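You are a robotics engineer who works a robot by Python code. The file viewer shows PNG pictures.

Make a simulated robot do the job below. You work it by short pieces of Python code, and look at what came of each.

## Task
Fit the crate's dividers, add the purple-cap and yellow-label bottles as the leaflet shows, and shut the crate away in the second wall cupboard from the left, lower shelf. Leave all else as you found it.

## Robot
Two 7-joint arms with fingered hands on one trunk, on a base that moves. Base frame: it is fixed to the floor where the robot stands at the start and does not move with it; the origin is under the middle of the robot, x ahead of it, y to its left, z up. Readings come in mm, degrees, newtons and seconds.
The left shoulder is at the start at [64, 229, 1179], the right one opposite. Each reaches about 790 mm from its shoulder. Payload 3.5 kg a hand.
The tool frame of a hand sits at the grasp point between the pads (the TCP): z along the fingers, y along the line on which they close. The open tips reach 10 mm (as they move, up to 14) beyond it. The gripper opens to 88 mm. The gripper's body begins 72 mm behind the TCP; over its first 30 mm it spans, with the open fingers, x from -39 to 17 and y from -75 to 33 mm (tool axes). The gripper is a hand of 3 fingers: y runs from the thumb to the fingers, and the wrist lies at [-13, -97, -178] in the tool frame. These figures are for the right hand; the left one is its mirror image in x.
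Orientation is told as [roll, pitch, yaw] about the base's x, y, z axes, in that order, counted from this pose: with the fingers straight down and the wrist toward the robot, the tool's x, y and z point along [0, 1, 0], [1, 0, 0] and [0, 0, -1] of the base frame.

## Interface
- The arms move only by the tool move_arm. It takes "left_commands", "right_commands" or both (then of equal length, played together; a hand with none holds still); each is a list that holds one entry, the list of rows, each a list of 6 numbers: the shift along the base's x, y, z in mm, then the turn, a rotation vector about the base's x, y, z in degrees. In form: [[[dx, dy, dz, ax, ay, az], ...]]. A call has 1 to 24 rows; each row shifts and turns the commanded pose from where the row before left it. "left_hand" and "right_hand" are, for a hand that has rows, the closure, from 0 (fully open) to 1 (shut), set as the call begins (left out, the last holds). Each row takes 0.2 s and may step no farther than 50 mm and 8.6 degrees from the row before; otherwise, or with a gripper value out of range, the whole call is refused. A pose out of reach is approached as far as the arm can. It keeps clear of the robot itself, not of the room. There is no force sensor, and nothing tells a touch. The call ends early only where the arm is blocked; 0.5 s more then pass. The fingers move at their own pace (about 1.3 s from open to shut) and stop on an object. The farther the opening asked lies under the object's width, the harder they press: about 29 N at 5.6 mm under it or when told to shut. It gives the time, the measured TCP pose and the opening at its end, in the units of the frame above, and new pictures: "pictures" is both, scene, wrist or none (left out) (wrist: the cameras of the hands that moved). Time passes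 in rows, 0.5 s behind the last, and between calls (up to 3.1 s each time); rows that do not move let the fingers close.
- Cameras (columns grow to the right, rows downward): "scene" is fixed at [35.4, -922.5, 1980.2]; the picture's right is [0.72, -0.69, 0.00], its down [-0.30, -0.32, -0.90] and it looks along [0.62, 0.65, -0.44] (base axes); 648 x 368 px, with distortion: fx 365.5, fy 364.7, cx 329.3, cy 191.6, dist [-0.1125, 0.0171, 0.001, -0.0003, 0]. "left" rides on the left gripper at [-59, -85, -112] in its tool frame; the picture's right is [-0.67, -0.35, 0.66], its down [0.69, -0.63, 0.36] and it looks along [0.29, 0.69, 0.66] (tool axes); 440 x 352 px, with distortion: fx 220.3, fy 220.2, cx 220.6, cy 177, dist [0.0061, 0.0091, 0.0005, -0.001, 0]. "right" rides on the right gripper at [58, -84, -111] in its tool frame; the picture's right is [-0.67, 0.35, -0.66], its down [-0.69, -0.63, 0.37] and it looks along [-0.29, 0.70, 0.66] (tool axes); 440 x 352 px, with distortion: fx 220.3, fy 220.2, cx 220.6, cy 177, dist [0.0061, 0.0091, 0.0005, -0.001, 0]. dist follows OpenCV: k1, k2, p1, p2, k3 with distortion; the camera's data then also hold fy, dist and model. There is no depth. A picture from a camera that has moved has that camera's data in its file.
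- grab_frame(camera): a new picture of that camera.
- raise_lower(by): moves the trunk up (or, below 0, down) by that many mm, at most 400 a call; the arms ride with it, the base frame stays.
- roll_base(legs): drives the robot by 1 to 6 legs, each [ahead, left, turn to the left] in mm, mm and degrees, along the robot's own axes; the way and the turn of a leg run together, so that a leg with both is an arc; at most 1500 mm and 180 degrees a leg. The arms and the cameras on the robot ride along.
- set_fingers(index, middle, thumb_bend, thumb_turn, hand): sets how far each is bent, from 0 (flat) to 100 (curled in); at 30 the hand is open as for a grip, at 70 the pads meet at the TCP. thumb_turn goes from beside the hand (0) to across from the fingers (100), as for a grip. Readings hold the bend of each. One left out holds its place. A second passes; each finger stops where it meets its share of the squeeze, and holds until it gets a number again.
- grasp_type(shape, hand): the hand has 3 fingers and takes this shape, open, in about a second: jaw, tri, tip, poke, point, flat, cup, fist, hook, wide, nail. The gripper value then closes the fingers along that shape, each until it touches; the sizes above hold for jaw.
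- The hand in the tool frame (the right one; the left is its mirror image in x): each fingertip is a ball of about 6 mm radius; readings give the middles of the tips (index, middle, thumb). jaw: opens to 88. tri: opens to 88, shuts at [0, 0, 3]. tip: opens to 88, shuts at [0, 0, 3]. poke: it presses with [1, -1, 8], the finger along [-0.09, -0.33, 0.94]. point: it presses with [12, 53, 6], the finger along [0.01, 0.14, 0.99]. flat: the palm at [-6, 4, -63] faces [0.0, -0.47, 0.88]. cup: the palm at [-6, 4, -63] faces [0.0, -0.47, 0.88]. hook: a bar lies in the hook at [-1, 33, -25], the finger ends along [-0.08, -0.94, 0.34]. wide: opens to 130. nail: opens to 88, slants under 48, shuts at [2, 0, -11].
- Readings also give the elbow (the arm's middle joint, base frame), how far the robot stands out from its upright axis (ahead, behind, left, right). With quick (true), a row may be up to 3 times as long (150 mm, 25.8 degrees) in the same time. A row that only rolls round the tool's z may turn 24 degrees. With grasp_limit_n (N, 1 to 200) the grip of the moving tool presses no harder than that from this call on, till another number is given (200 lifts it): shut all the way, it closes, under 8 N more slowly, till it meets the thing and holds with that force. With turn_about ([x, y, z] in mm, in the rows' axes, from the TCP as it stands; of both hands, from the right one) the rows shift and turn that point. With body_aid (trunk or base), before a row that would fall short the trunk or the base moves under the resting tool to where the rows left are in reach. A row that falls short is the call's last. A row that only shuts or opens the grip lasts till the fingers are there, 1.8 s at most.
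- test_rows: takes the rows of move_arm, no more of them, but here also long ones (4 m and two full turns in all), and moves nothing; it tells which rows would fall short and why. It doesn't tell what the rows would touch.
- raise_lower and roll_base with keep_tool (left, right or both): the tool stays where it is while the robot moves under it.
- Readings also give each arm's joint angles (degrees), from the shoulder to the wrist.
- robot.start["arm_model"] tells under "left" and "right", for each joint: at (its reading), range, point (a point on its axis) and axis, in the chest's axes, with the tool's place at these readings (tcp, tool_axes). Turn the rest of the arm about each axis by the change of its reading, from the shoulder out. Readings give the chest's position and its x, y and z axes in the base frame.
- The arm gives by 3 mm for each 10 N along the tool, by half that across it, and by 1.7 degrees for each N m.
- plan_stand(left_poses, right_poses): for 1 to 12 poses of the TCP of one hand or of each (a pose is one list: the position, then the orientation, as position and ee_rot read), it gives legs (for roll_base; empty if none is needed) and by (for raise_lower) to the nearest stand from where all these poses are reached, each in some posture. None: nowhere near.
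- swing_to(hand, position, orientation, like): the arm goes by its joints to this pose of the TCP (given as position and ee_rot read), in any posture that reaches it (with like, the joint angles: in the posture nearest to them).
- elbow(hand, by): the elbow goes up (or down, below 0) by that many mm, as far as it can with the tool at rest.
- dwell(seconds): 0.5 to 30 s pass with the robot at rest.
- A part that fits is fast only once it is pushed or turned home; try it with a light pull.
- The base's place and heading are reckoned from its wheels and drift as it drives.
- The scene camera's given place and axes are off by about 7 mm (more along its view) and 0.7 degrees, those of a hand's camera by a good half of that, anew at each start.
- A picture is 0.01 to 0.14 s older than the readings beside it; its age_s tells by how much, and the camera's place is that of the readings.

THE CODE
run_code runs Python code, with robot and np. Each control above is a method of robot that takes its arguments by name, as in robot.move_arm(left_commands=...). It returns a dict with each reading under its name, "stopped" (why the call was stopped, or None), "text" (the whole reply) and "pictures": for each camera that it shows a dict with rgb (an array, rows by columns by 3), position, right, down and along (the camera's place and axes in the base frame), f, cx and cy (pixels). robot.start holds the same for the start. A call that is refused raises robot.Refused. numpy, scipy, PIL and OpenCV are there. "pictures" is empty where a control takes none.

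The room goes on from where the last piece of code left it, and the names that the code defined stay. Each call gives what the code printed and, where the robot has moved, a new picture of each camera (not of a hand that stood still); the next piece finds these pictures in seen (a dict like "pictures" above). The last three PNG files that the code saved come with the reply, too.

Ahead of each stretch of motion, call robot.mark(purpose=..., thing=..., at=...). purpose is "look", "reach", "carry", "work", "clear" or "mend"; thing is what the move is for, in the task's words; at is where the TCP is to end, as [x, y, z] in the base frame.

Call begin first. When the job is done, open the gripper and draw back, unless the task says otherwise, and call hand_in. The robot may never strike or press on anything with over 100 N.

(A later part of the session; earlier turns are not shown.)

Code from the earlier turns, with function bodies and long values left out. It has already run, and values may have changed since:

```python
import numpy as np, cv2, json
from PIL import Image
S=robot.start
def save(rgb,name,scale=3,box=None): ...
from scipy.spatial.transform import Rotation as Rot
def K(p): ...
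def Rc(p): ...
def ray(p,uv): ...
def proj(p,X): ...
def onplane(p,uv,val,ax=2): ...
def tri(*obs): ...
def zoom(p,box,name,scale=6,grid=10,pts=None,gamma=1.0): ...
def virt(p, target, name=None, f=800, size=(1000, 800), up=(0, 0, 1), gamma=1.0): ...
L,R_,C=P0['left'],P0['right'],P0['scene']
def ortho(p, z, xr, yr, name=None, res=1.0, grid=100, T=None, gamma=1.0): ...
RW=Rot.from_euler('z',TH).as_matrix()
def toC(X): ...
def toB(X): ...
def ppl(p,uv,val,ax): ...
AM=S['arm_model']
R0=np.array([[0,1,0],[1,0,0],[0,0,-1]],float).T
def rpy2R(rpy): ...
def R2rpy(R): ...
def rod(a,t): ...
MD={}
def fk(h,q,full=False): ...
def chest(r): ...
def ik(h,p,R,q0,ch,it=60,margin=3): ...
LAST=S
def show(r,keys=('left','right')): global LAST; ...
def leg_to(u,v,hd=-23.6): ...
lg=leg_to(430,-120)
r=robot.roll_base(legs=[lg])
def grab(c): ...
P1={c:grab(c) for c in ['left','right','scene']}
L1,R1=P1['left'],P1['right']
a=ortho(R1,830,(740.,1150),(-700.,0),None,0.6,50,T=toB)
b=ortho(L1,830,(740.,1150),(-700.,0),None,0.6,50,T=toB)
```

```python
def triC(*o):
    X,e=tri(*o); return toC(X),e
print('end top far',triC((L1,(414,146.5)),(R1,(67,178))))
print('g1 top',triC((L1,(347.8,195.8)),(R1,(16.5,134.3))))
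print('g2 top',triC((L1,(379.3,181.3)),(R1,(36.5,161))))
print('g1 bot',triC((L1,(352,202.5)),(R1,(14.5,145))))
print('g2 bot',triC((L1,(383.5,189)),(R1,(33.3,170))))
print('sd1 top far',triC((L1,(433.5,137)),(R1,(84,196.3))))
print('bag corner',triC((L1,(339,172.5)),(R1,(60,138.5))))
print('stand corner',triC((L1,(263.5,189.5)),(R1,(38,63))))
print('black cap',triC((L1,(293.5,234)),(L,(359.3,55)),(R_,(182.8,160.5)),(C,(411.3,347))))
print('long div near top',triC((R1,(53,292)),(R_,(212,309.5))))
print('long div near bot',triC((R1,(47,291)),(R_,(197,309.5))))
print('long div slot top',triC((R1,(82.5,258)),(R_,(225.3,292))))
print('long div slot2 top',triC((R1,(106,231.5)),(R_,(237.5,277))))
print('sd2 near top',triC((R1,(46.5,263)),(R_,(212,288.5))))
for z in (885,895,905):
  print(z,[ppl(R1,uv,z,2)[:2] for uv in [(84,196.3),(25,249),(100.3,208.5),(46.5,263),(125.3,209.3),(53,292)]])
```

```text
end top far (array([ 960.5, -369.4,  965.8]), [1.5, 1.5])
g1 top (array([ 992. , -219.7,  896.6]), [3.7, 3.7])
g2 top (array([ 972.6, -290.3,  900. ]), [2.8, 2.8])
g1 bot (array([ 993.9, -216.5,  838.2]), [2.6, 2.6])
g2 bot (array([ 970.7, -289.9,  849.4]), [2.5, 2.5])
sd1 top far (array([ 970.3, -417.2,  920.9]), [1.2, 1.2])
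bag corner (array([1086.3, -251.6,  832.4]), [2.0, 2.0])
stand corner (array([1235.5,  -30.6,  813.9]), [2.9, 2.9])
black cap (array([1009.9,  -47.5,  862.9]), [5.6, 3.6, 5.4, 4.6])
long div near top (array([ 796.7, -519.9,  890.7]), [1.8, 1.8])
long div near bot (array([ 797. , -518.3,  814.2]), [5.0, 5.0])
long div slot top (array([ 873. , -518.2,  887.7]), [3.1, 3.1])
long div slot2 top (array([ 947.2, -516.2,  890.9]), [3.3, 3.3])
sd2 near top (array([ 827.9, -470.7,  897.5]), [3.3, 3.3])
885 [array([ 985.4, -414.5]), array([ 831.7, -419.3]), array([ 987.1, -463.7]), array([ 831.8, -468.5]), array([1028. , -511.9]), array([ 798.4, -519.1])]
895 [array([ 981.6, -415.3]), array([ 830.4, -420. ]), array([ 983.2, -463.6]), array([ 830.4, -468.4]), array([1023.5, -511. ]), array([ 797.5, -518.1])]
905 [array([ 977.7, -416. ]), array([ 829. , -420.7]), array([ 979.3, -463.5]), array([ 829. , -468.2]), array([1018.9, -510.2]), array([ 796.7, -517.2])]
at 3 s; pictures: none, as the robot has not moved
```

```python
from scipy.spatial.transform import Slerp
def Rz(a): return Rot.from_euler('z',a,degrees=True).as_matrix()
def Rax(ax,a): ax=np.array(ax,float); return Rot.from_rotvec(ax/np.linalg.norm(ax)*np.radians(a)).as_matrix()
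def unit(a): a=np.array(a,float); return a/np.linalg.norm(a)
def down(yaw): return Rz(yaw)@R0       # counter frame, tool y at this yaw
def Rzy(z,y):
    z=unit(z); y=np.array(y,float); y=unit(y-z*(y@z)); return np.array([np.cross(y,z),y,z]).T
def pose(h,r=None):
    r=r or LAST
    return np.array(r[h+'_position'],float)@RW, RW.T@rpy2R(r[h+'_ee_rot'])
def plan(h,wps,vmax=45,wmax=8.0,start=None,smooth=0,ease=True,n=None):
    p,R=start if start is not None else pose(h)
    Ps=[np.array(p,float)];Rs=[R]
    for w in wps:
        Ps.append(np.array(w[0],float)); Rs.append(w[1] if w[1] is not None else Rs[-1])
    dP=[Ps[0]];dR=[Rs[0]]
    for i in range(1,len(Ps)):
        rv=Rot.from_matrix(Rs[i]@Rs[i-1].T).as_rotvec()
        c=max(np.linalg.norm(Ps[i]-Ps[i-1])/vmax,np.degrees(np.linalg.norm(rv))/wmax); m=max(1,int(np.ceil(c*10)))
        for k in range(1,m+1):
            dP.append(Ps[i-1]+(Ps[i]-Ps[i-1])*k/m); dR.append(Rot.from_rotvec(rv*k/m).as_matrix()@Rs[i-1])
    dP=np.array(dP); Q=Rot.from_matrix(np.array(dR)).as_quat()
    for i in range(1,len(Q)):
        if Q[i]@Q[i-1]<0: Q[i]*=-1
    if smooth:
        w=int(smooth*10)
        def sm(A):
            B=np.vstack([np.repeat(A[:1],w,0),A,np.repeat(A[-1:],w,0)]); k=np.ones(w+1)/(w+1)
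            return np.stack([np.convolve(B[:,j],k,'valid') for j in range(A.shape[1])],1)
        dP=sm(dP);Q=sm(Q);Q/=np.linalg.norm(Q,axis=1)[:,None]
    N=n or max(1,int(np.ceil((len(dP)-1)/10-1e-6)))
    t=np.linspace(0,len(dP)-1,N+1)
    out=[]
    for x in t:
        i=min(int(x),len(dP)-2); f=x-i
        out.append((dP[i]*(1-f)+dP[i+1]*f,Rot.from_quat(Q[i]*(1-f)+Q[i+1]*f).as_matrix()))
    return out
def rows_of(tr):
    return [[float(v) for v in np.r_[RW@(b[0]-a[0]),np.degrees(RW@Rot.from_matrix(b[1]@a[1].T).as_rotvec())]] for a,b in zip(tr[:-1],tr[1:])]
def chestC(r=None):
    cp,cR=chest(r or LAST); return cp@RW,RW.T@cR
def sim(h,tr,q0=None,ch=None,verbose=True):
    q=np.array(q0 if q0 is not None else LAST[h+'_joint angles']); ch=ch or chestC(); worst=0
    for p,R in tr:
        q,e,pts=ik(h,p,R,q,ch); worst=max(worst,e)
    if verbose: print(h,'q',q.round(0),'err %.1f worst %.1f'%(e,worst),'elbow',pts[3].round(0),'wrist',pts[5].round(0))
    return q,worst
def test(h,wps,start=None):
    p,R=pose(h); tr=[(p,R)]+[(np.array(w[0],float),w[1]) for w in wps]
    r=robot.test_rows(**{h+'_commands':[rows_of(tr)]}); print(r['text'][:700]); return r
for yaw in (-90,90):
    w=[([910,-516,1000],down(yaw)),([910,-516,880],down(yaw)),([910,-516,1040],down(yaw)),([920,-240,1040],down(-15)),([920,-240,885],down(-15))]
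    for k in (1,2,5): sim('right',plan('right',w[:k]))
    test('right',w)
```

```text
right q [ 126.   76. -130.  106.  119. -104.  169.] err 0.1 worst 0.1 elbow [ 679. -555. 1306.] wrist [ 897. -419. 1178.]
right q [ 118.   62. -144.  102.  107.  -77.  169.] err 2.0 worst 2.0 elbow [ 736. -511. 1278.] wrist [ 899. -421. 1059.]
right q [ 113.   46. -121.  117.   73.  -73.  147.] err 0.0 worst 0.9 elbow [ 781. -434. 1258.] wrist [ 823. -227. 1063.]
every row is in reach
right fingertips at the last pose, as now bent (base frame): [[788.0, -613.0, 885.0], [780.0, -624.0, 884.0], [707.0, -555.0, 886.0]]
right q [  57.   84.  -42.   77.  161. -107.  -47.] err 0.0 worst 0.1 elbow [ 636. -626. 1157.] wrist [ 923. -613. 1178.]
right q [ 46.  76. -43.  74. 150. -95. -61.] err 0.0 worst 0.1 elbow [ 639. -621. 1101.] wrist [ 923. -613. 1058.]
right q [  73.   50.  -73.  117.   75. -110.  135.] err 0.0 worst 0.1 elbow [ 759. -505. 1094.] wrist [ 823. -227. 1063.]
every row is in reach
right fingertips at the last pose, as now bent (base frame): [[788.0, -613.0, 885.0], [780.0, -624.0, 884.0], [707.0, -555.0, 886.0]]
at 3 s; pictures: scene
```

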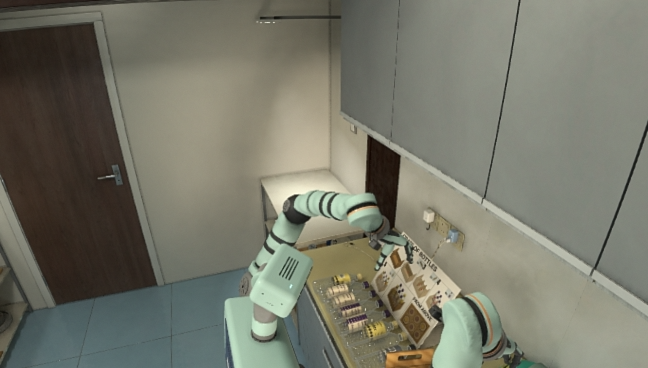

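```python
VIEWS={'L1':L1,'R1':R1,'L0':L,'R0':R_}
READ={'L1':LAST,'R1':LAST,'L0':S,'R0':S}
def mark(purpose,thing,at): robot.mark(purpose=purpose,thing=thing,at=[float(x) for x in toB(at).round(0)])
def run(trs,hands=None,pics='wrist',quiet=False,**kw):
    # trs: {'left':traj,...} equal lengths
    rw={h:rows_of(t) for h,t in trs.items()}
    n=max(len(v) for v in rw.values())
    for h in rw: rw[h]+= [[0.]*6]*(n-len(rw[h]))
    nch=int(np.ceil(n/24)); sz=int(np.ceil(n/nch))
    for i in range(0,n,sz):
        a={h+'_commands':[rw[h][i:i+sz]] for h in rw}
        if i==0:
            for h,v in (hands or {}).items(): a[h+'_hand']=float(v)
        r=robot.move_arm(pictures=pics if i+sz>=n else 'none',**a,**kw)
        if r['stopped']: break
    show(r,tuple(trs.keys()))
    return r
def go(h,wps,hand=None,vmax=45,wmax=8.0,smooth=0,n=None,**kw):
    return run({h:plan(h,wps,vmax,wmax,smooth=smooth,n=n)},{h:hand} if hand is not None else None,**kw)
def snap(name,c):
    r=robot.grab_frame(camera=c); VIEWS[name]=r['pictures'][c]; READ[name]=r if 'left_position' in r else LAST; return VIEWS[name]
mark('reach',"the crate's long divider",[910,-516,880])
r=go('right',[([880,-480,1120],down(55))],hand=0.66,smooth=1)
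R2=snap('R2','right'); print(READ['R2'].keys()); print(r['right_fingertips'],r['chest position'])
zoom(R2,(0,0,440,352),'a.png',3,20)
```

```text
t 5.4 stopped None
right C [ 878.4 -480.4 1117.9] gap 28.1 z [-0.001 -0.001 -1.   ] y [ 0.572  0.82  -0.002] q [76.6, 105.3, -54.4, 101.6, 153.4, -81.4, -13.7] elbow [ 560.7 -638.2 1244.9]
dict_keys(['stopped', 'text', 't', 'left_position', 'left_ee_rot', 'left_finger_gap', 'left_shape', 'left_bend', 'left_fingertips', 'left_joint angles', 'left_elbow', 'right_position', 'right_ee_rot', 'right_finger_gap', 'right_shape', 'right_bend', 'right_fingertips', 'right_joint angles', 'right_elbow', "right joints allow a turn about the tool's z of", 'trunk travel left (down, up)', 'robot x, y, heading', 'stands out', 'chest position', 'chest axes', 'pictures'])
[[5.0, 21.0, 3.9], [-9.6, 21.2, 4.5], [0.7, -20.7, 2.1]] [354.1, -287.1, 1147.2]
at 5 s; pictures: scene, right, a.png
```

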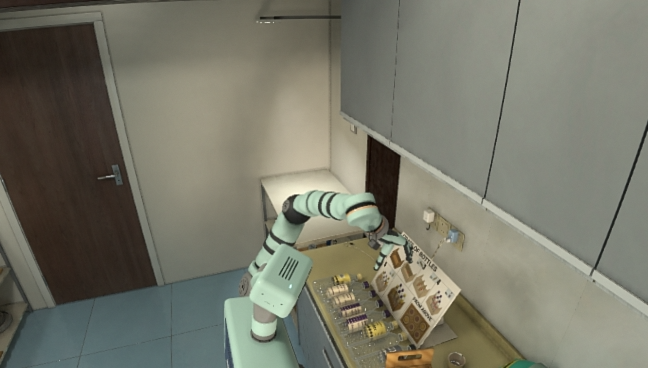

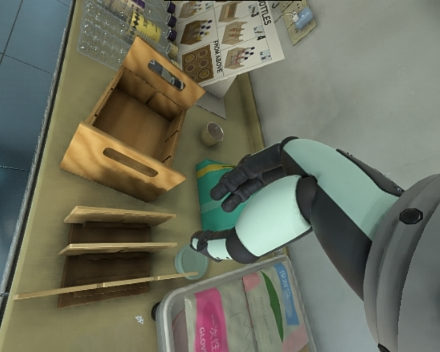

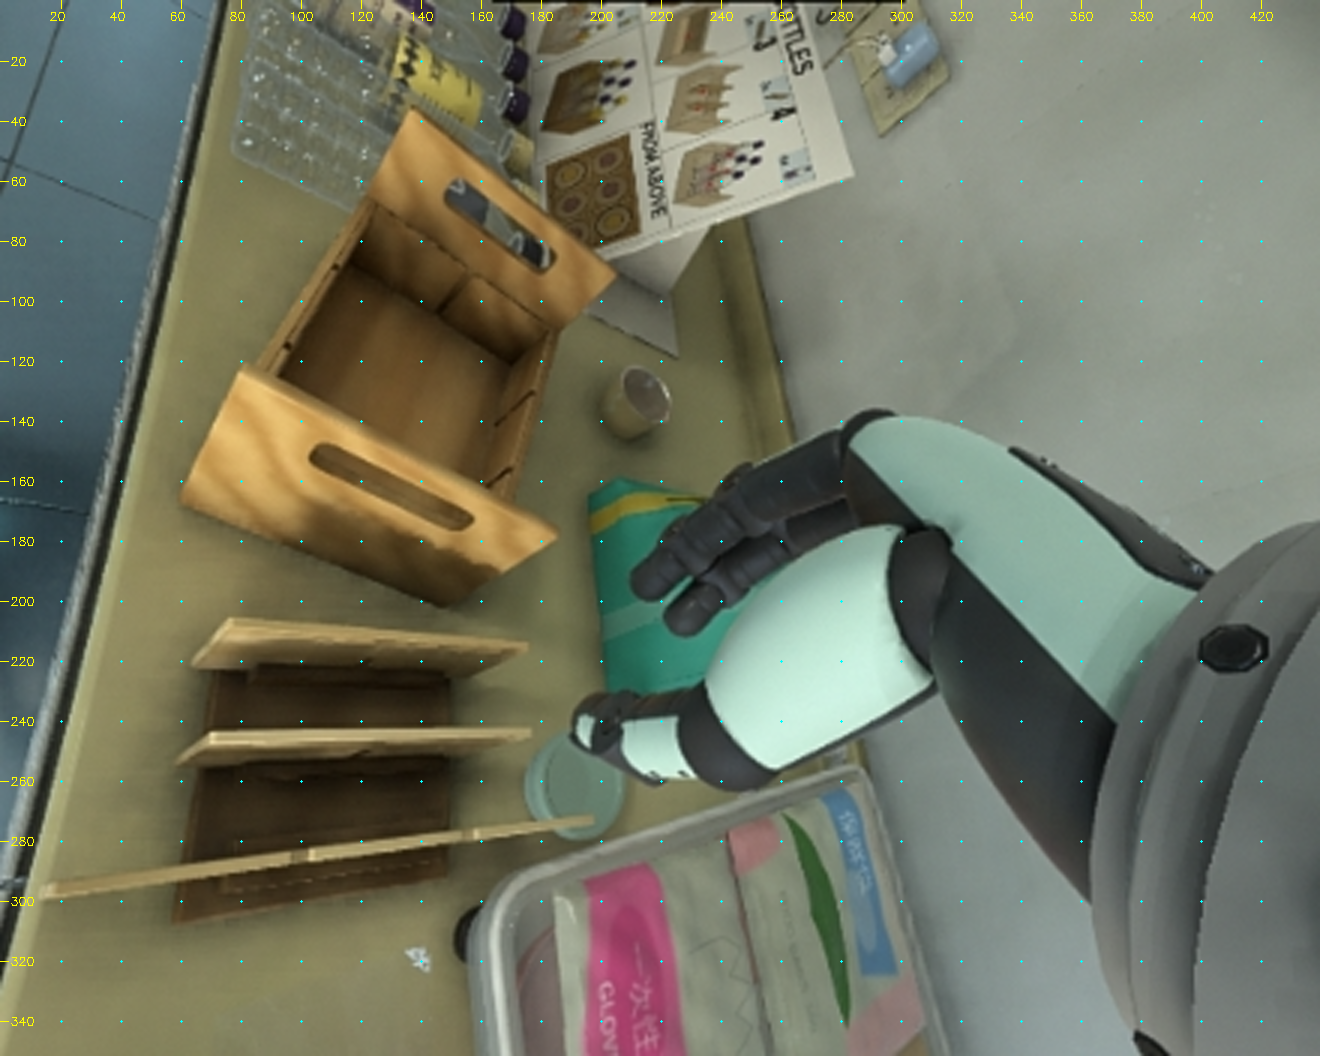

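```python
zoom(R2,(5,195,210,315),'a.png',8)
zoom(R2,(50,25,215,210),'b.png',7,gamma=0.75)
print(toC(R2['position']))
```

```text
[ 782.6 -515.2 1229.6]
at 5 s; pictures: a.png, b.png
```

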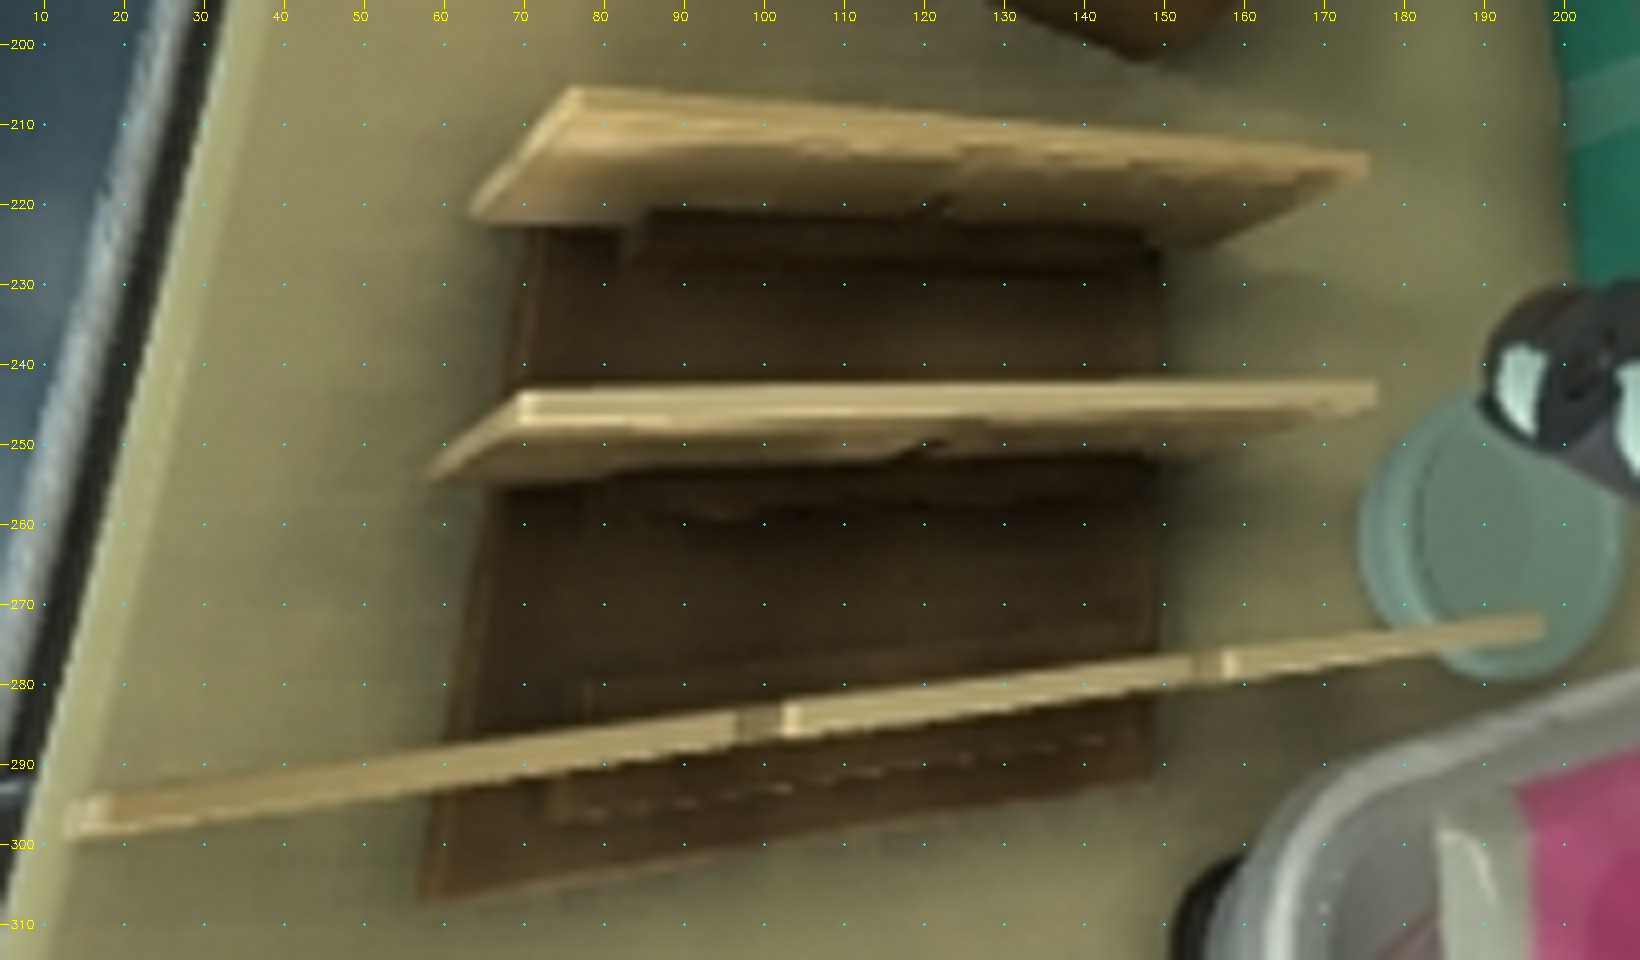

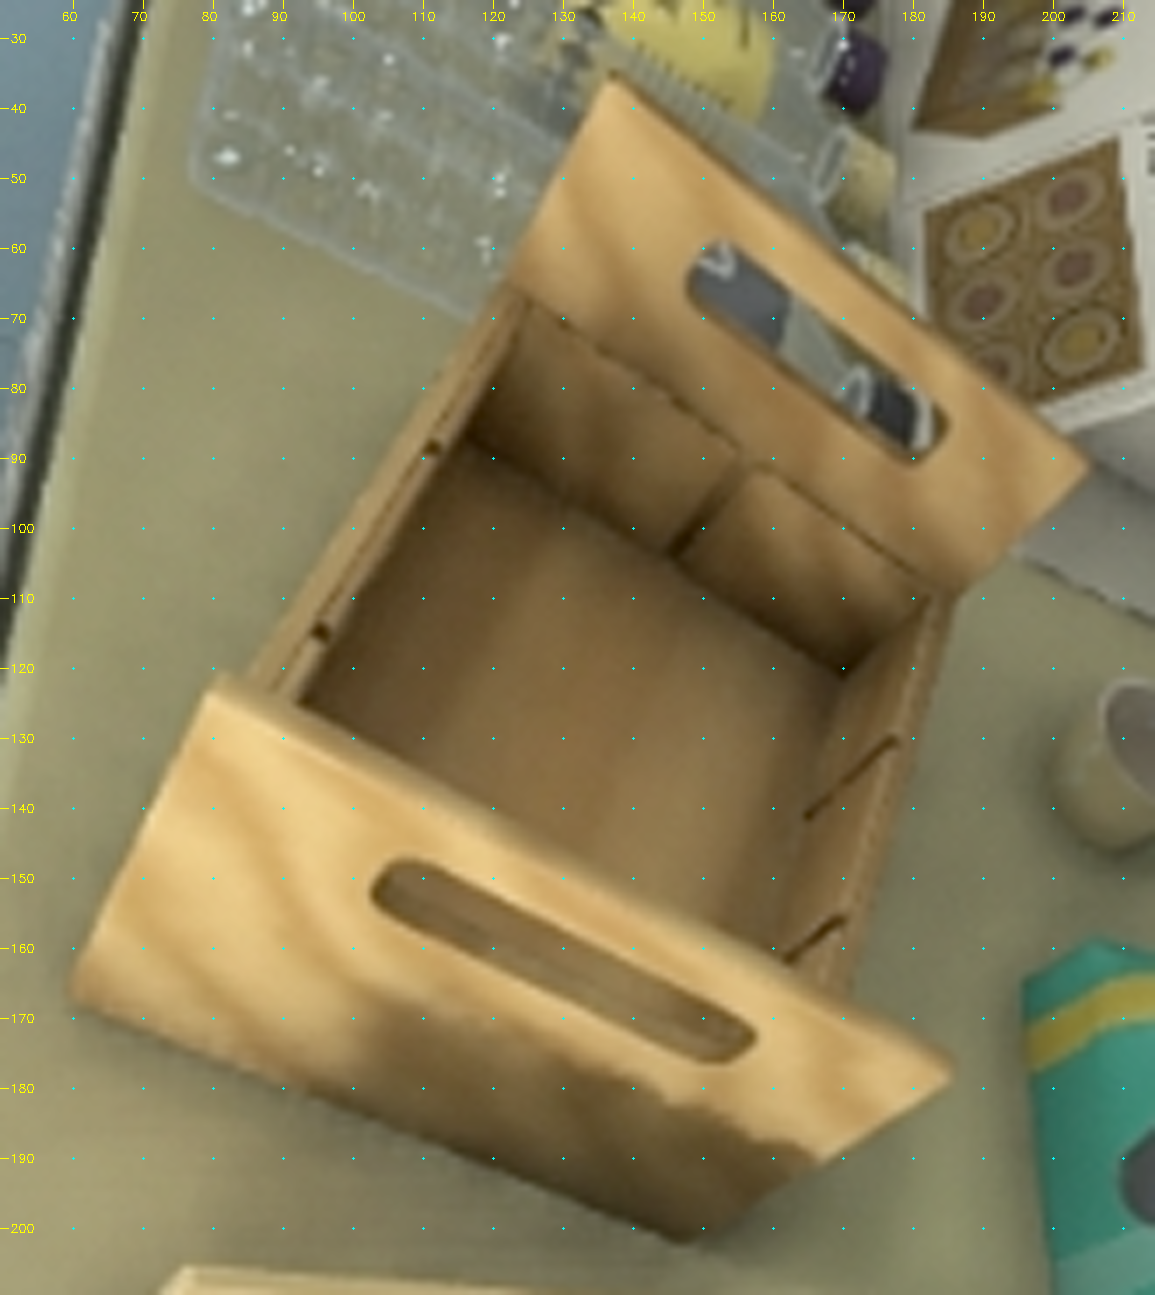

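```python
print('long far',triC((R1,(125.3,209.3)),(R2,(197.3,272.6))))
print('long near',triC((R1,(53,292)),(R2,(17.5,296.3)),(R_,(212,309.5))))
print('slot a',triC((R1,(82.5,258)),(R2,(100.5,284.8)),(R_,(225.3,292))))
print('slot b',triC((R1,(106,231.5)),(R2,(156.3,277.7)),(R_,(237.5,277))))
print('s1 far',triC((R1,(84,196.3)),(R2,(175.3,215)),(L1,(433.5,137))))
print('s1 near',triC((R1,(25,249)),(R2,(76.5,207.5))))
print('s2 far',triC((R1,(100.3,208.5)),(R2,(176.3,243.7))))
print('s2 near',triC((R1,(46.5,263)),(R2,(70.5,245.5))))
print('s2 near bot',triC((R1,(42.5,265)),(R2,(58.5,253.5))))
print('rack',triC((R1,(72,276.5)),(R2,(57,307.5))),triC((R1,(109.5,232.5)),(R2,(148.5,292))))
print('end top far',triC((L1,(414,146.5)),(R1,(67,178)),(R2,(184.5,176.8))))
print('g1 top',triC((L1,(347.8,195.8)),(R1,(16.5,134.3)),(R2,(177,130.3))))
print('g2 top',triC((L1,(379.3,181.3)),(R1,(36.5,161)),(R2,(169.5,156))))
print('f1 top',triC((L1,(382,254.7)),(R2,(111.5,88.5))))
print('f2 top',triC((L1,(424,242.7)),(R2,(95.5,114.8))))
print('left end far top',triC((L1,(306.3,198)),(R2,(205.3,90.7))))
print('left end near top',triC((L1,(336,266.3)),(R2,(137.3,35.3))))
print('left groove bot',triC((L1,(339.3,237.3)),(R2,(146,103.7))))
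```

```text
long far (array([1019. , -508.7,  902.9]), [1.8, 1.8])
long near (array([ 796. , -516.8,  894.9]), [2.1, 3.9, 3.7])
slot a (array([ 871.9, -514.8,  892.8]), [2.0, 4.6, 5.5])
slot b (array([ 945. , -512.7,  897.4]), [2.3, 4.5, 5.7])
s1 far (array([ 970.5, -417.5,  917.9]), [2.2, 1.8, 0.8])
s1 near (array([ 828.3, -421.7,  919.1]), [1.2, 1.2])
s2 far (array([ 977.9, -462.5,  906. ]), [1.4, 1.4])
s2 near (array([ 827.5, -468.1,  928.1]), [1.6, 1.6])
s2 near bot (array([ 829.7, -466.2,  848.6]), [0.3, 0.3])
rack (array([ 841.7, -531.1,  840.9]), [1.2, 1.2]) (array([ 983.7, -530.6,  796.6]), [1.0, 1.0])
end top far (array([ 960.3, -369.2,  964. ]), [0.8, 2.4, 1.8])
g1 top (array([ 994.5, -218.8,  888.6]), [3.1, 4.8, 1.8])
g2 top (array([ 974.7, -290.2,  891.6]), [2.3, 4.2, 2.1])
f1 top (array([ 853.1, -181.3,  886.2]), [3.3, 3.3])
f2 top (array([ 833.9, -253.7,  889.3]), [3.7, 3.7])
left end far top (array([1021.8, -146. ,  958.4]), [0.6, 0.6])
left end near top (array([ 867.3, -101.5,  956.1]), [4.2, 4.2])
left groove bot (array([ 941.9, -131.7,  834.5]), [1.5, 1.5])
at 5 s; pictures: none, as the robot has not moved
```

```python
r=go('right',[([908,-513,955],down(92))],smooth=1)
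R3=snap('R3','right')
zoom(R3,(0,0,440,352),'a.png',3,20)
```

```text
t 7.8 stopped None
right C [ 905.8 -510.1  957.2] gap 28.2 z [-0.     0.002 -1.   ] y [-0.037  0.999  0.002] q [63.5, 85.8, -59.7, 79.1, 161.8, -95.6, -59.3] elbow [ 637. -625. 1169.]
at 8 s; pictures: scene, right, a.png
```

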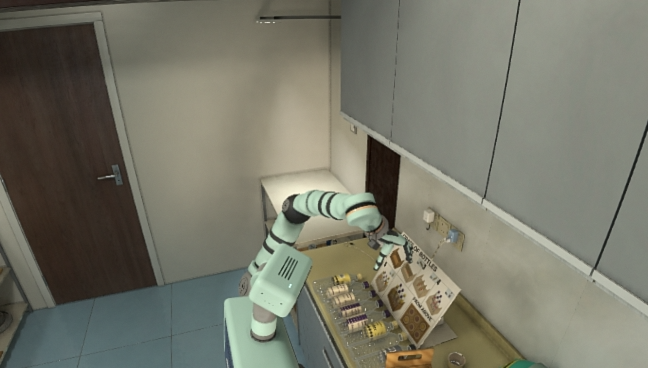

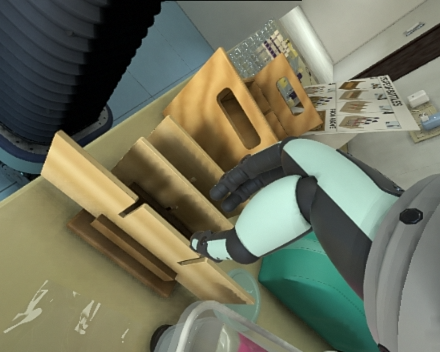

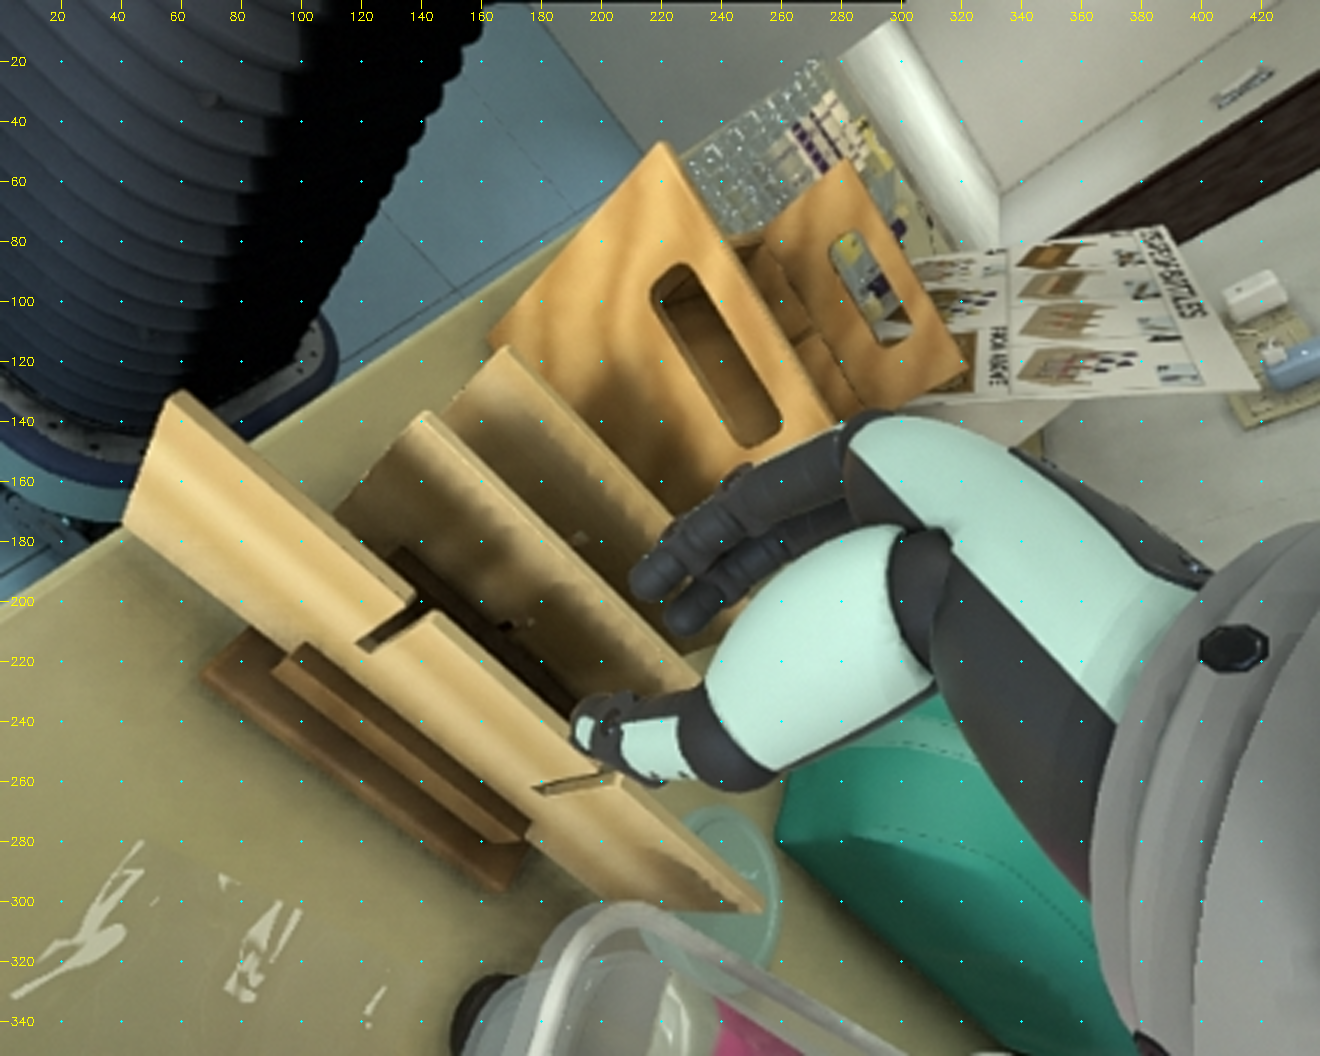

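```python
show(READ['R2']);show(READ['R3']); print(READ['R3']['chest position'],READ['R3']['robot x, y, heading'])
zoom(R3,(30,105,200,245),'a.png',8)
zoom(R3,(110,195,280,315),'b.png',8)
zoom(R3,(155,35,330,160),'c.png',8)
```

```text
t 5.4 stopped None
left C [ 828.  -141.8 1372.3] gap 87.5 z [-0.002  0.002 -1.   ] y [ 1.     0.017 -0.002] q [157.8, 39.6, -89.4, 72.5, -104.7, 115.9, -152.8] elbow [ 633.6  117.8 1440.5]
right C [ 878.4 -480.4 1117.9] gap 28.1 z [-0.001 -0.001 -1.   ] y [ 0.572  0.82  -0.002] q [76.6, 105.3, -54.4, 101.6, 153.4, -81.4, -13.7] elbow [ 560.7 -638.2 1244.9]
t 7.8 stopped None
left C [ 827.8 -141.6 1372.3] gap 87.5 z [-0.002  0.002 -1.   ] y [ 1.     0.017 -0.002] q [157.6, 39.7, -89.3, 72.9, -104.7, 115.7, -152.4] elbow [ 631.9  118.2 1440.6]
right C [ 905.8 -510.1  957.2] gap 28.2 z [-0.     0.002 -1.   ] y [-0.037  0.999  0.002] q [63.5, 85.8, -59.7, 79.1, 161.8, -95.6, -59.3] elbow [ 637. -625. 1169.]
[354.6, -287.3, 1148.1] [341.0, -280.8, -22.7]
at 8 s; pictures: a.png, b.png, c.png
```

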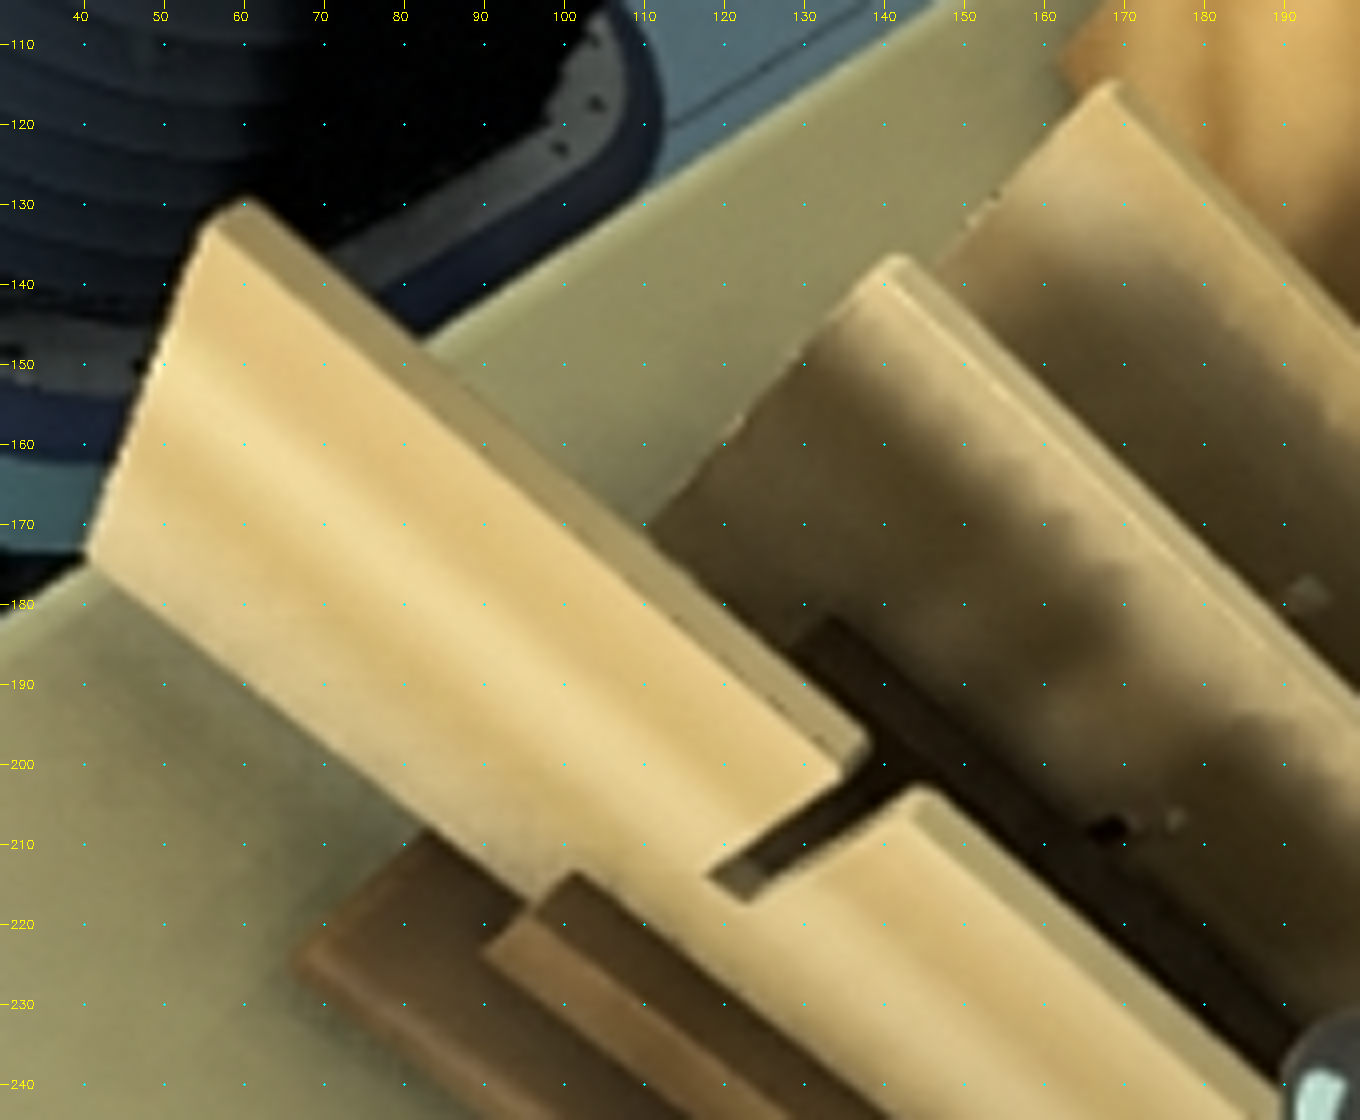

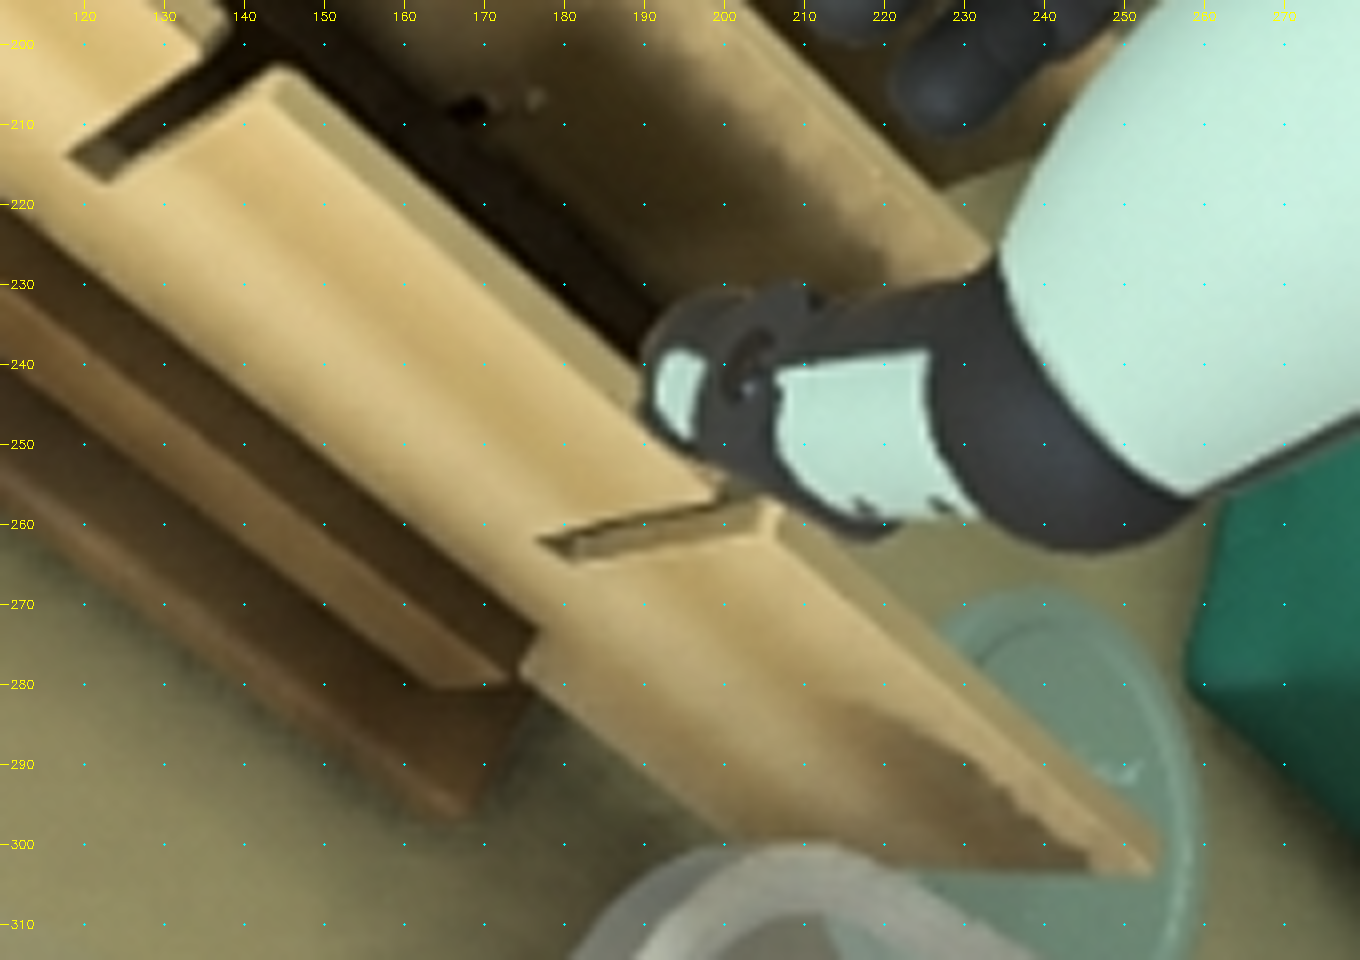

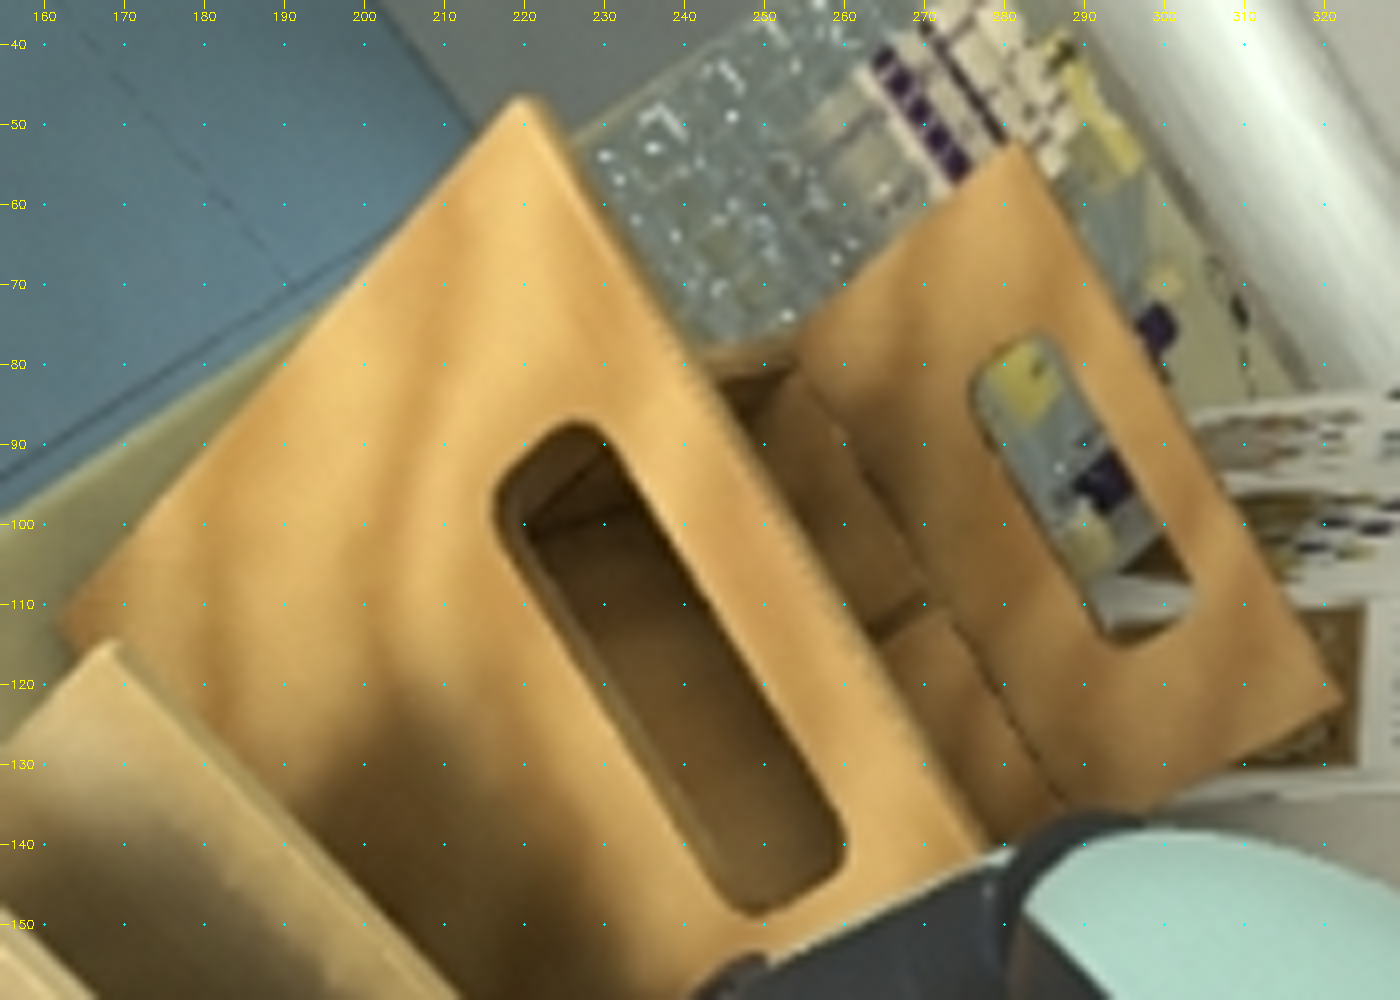

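```python
def tipsB(r,h):
    R=rpy2R(r[h+'_ee_rot']); return np.array(r[h+'_fingertips'])@R.T+r[h+'_position']
def zc(p,box,scale=10,pts=None,gamma=1.0,grid=10):
    zoom(p,box,'_t.png',scale,grid,pts,gamma); return np.array(Image.open('_t.png'))
def tile(ims,name,cols=None):
    H=max(i.shape[0] for i in ims);W=max(i.shape[1] for i in ims); cols=cols or len(ims)
    rows=int(np.ceil(len(ims)/cols)); o=np.zeros((rows*(H+4),cols*(W+4),3),np.uint8)
    for k,i in enumerate(ims): y=(k//cols)*(H+4);x=(k%cols)*(W+4); o[y:y+i.shape[0],x:x+i.shape[1]]=i
    Image.fromarray(o).save(name)
for n,h in [('R1','right'),('R2','right'),('L1','left')]:
    print(n,proj(VIEWS[n],tipsB(READ[n],h)).round(1).tolist())
tile([zc(R1,(215,155,260,195),10,proj(R1,tipsB(READ['R1'],'right')),.6),zc(R2,(200,180,245,220),10,proj(R2,tipsB(READ['R2'],'right')),.6),zc(L1,(180,155,225,195),10,proj(L1,tipsB(READ['L1'],'left')),.6),
      zc(L,(180,155,225,195),10,proj(L,tipsB(S,'left')),.6),zc(R1,(160,268,205,308),10,proj(R1,tipsB(READ['R1'],'right')),.6),zc(L,(245,282,290,322),10,proj(L,tipsB(S,'left')),.6)],'a.png',3)
tile([zc(L1,(200,160,300,270),7),zc(R2,(170,20,295,125),7)],'b.png')
tile([zc(R3,(295,65,430,145),7),zc(L,(395,0,440,90),7)],'c.png')
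```

```text
R1 [[230.4, 167.7], [240.8, 178.8], [175.5, 289.7]]
R2 [[216.1, 194.9], [228.5, 207.6], [197.9, 245.2]]
L1 [[211.4, 170.9], [201.4, 182.1], [264.7, 292.9]]
at 8 s; pictures: b.png, _t.png, c.png
```

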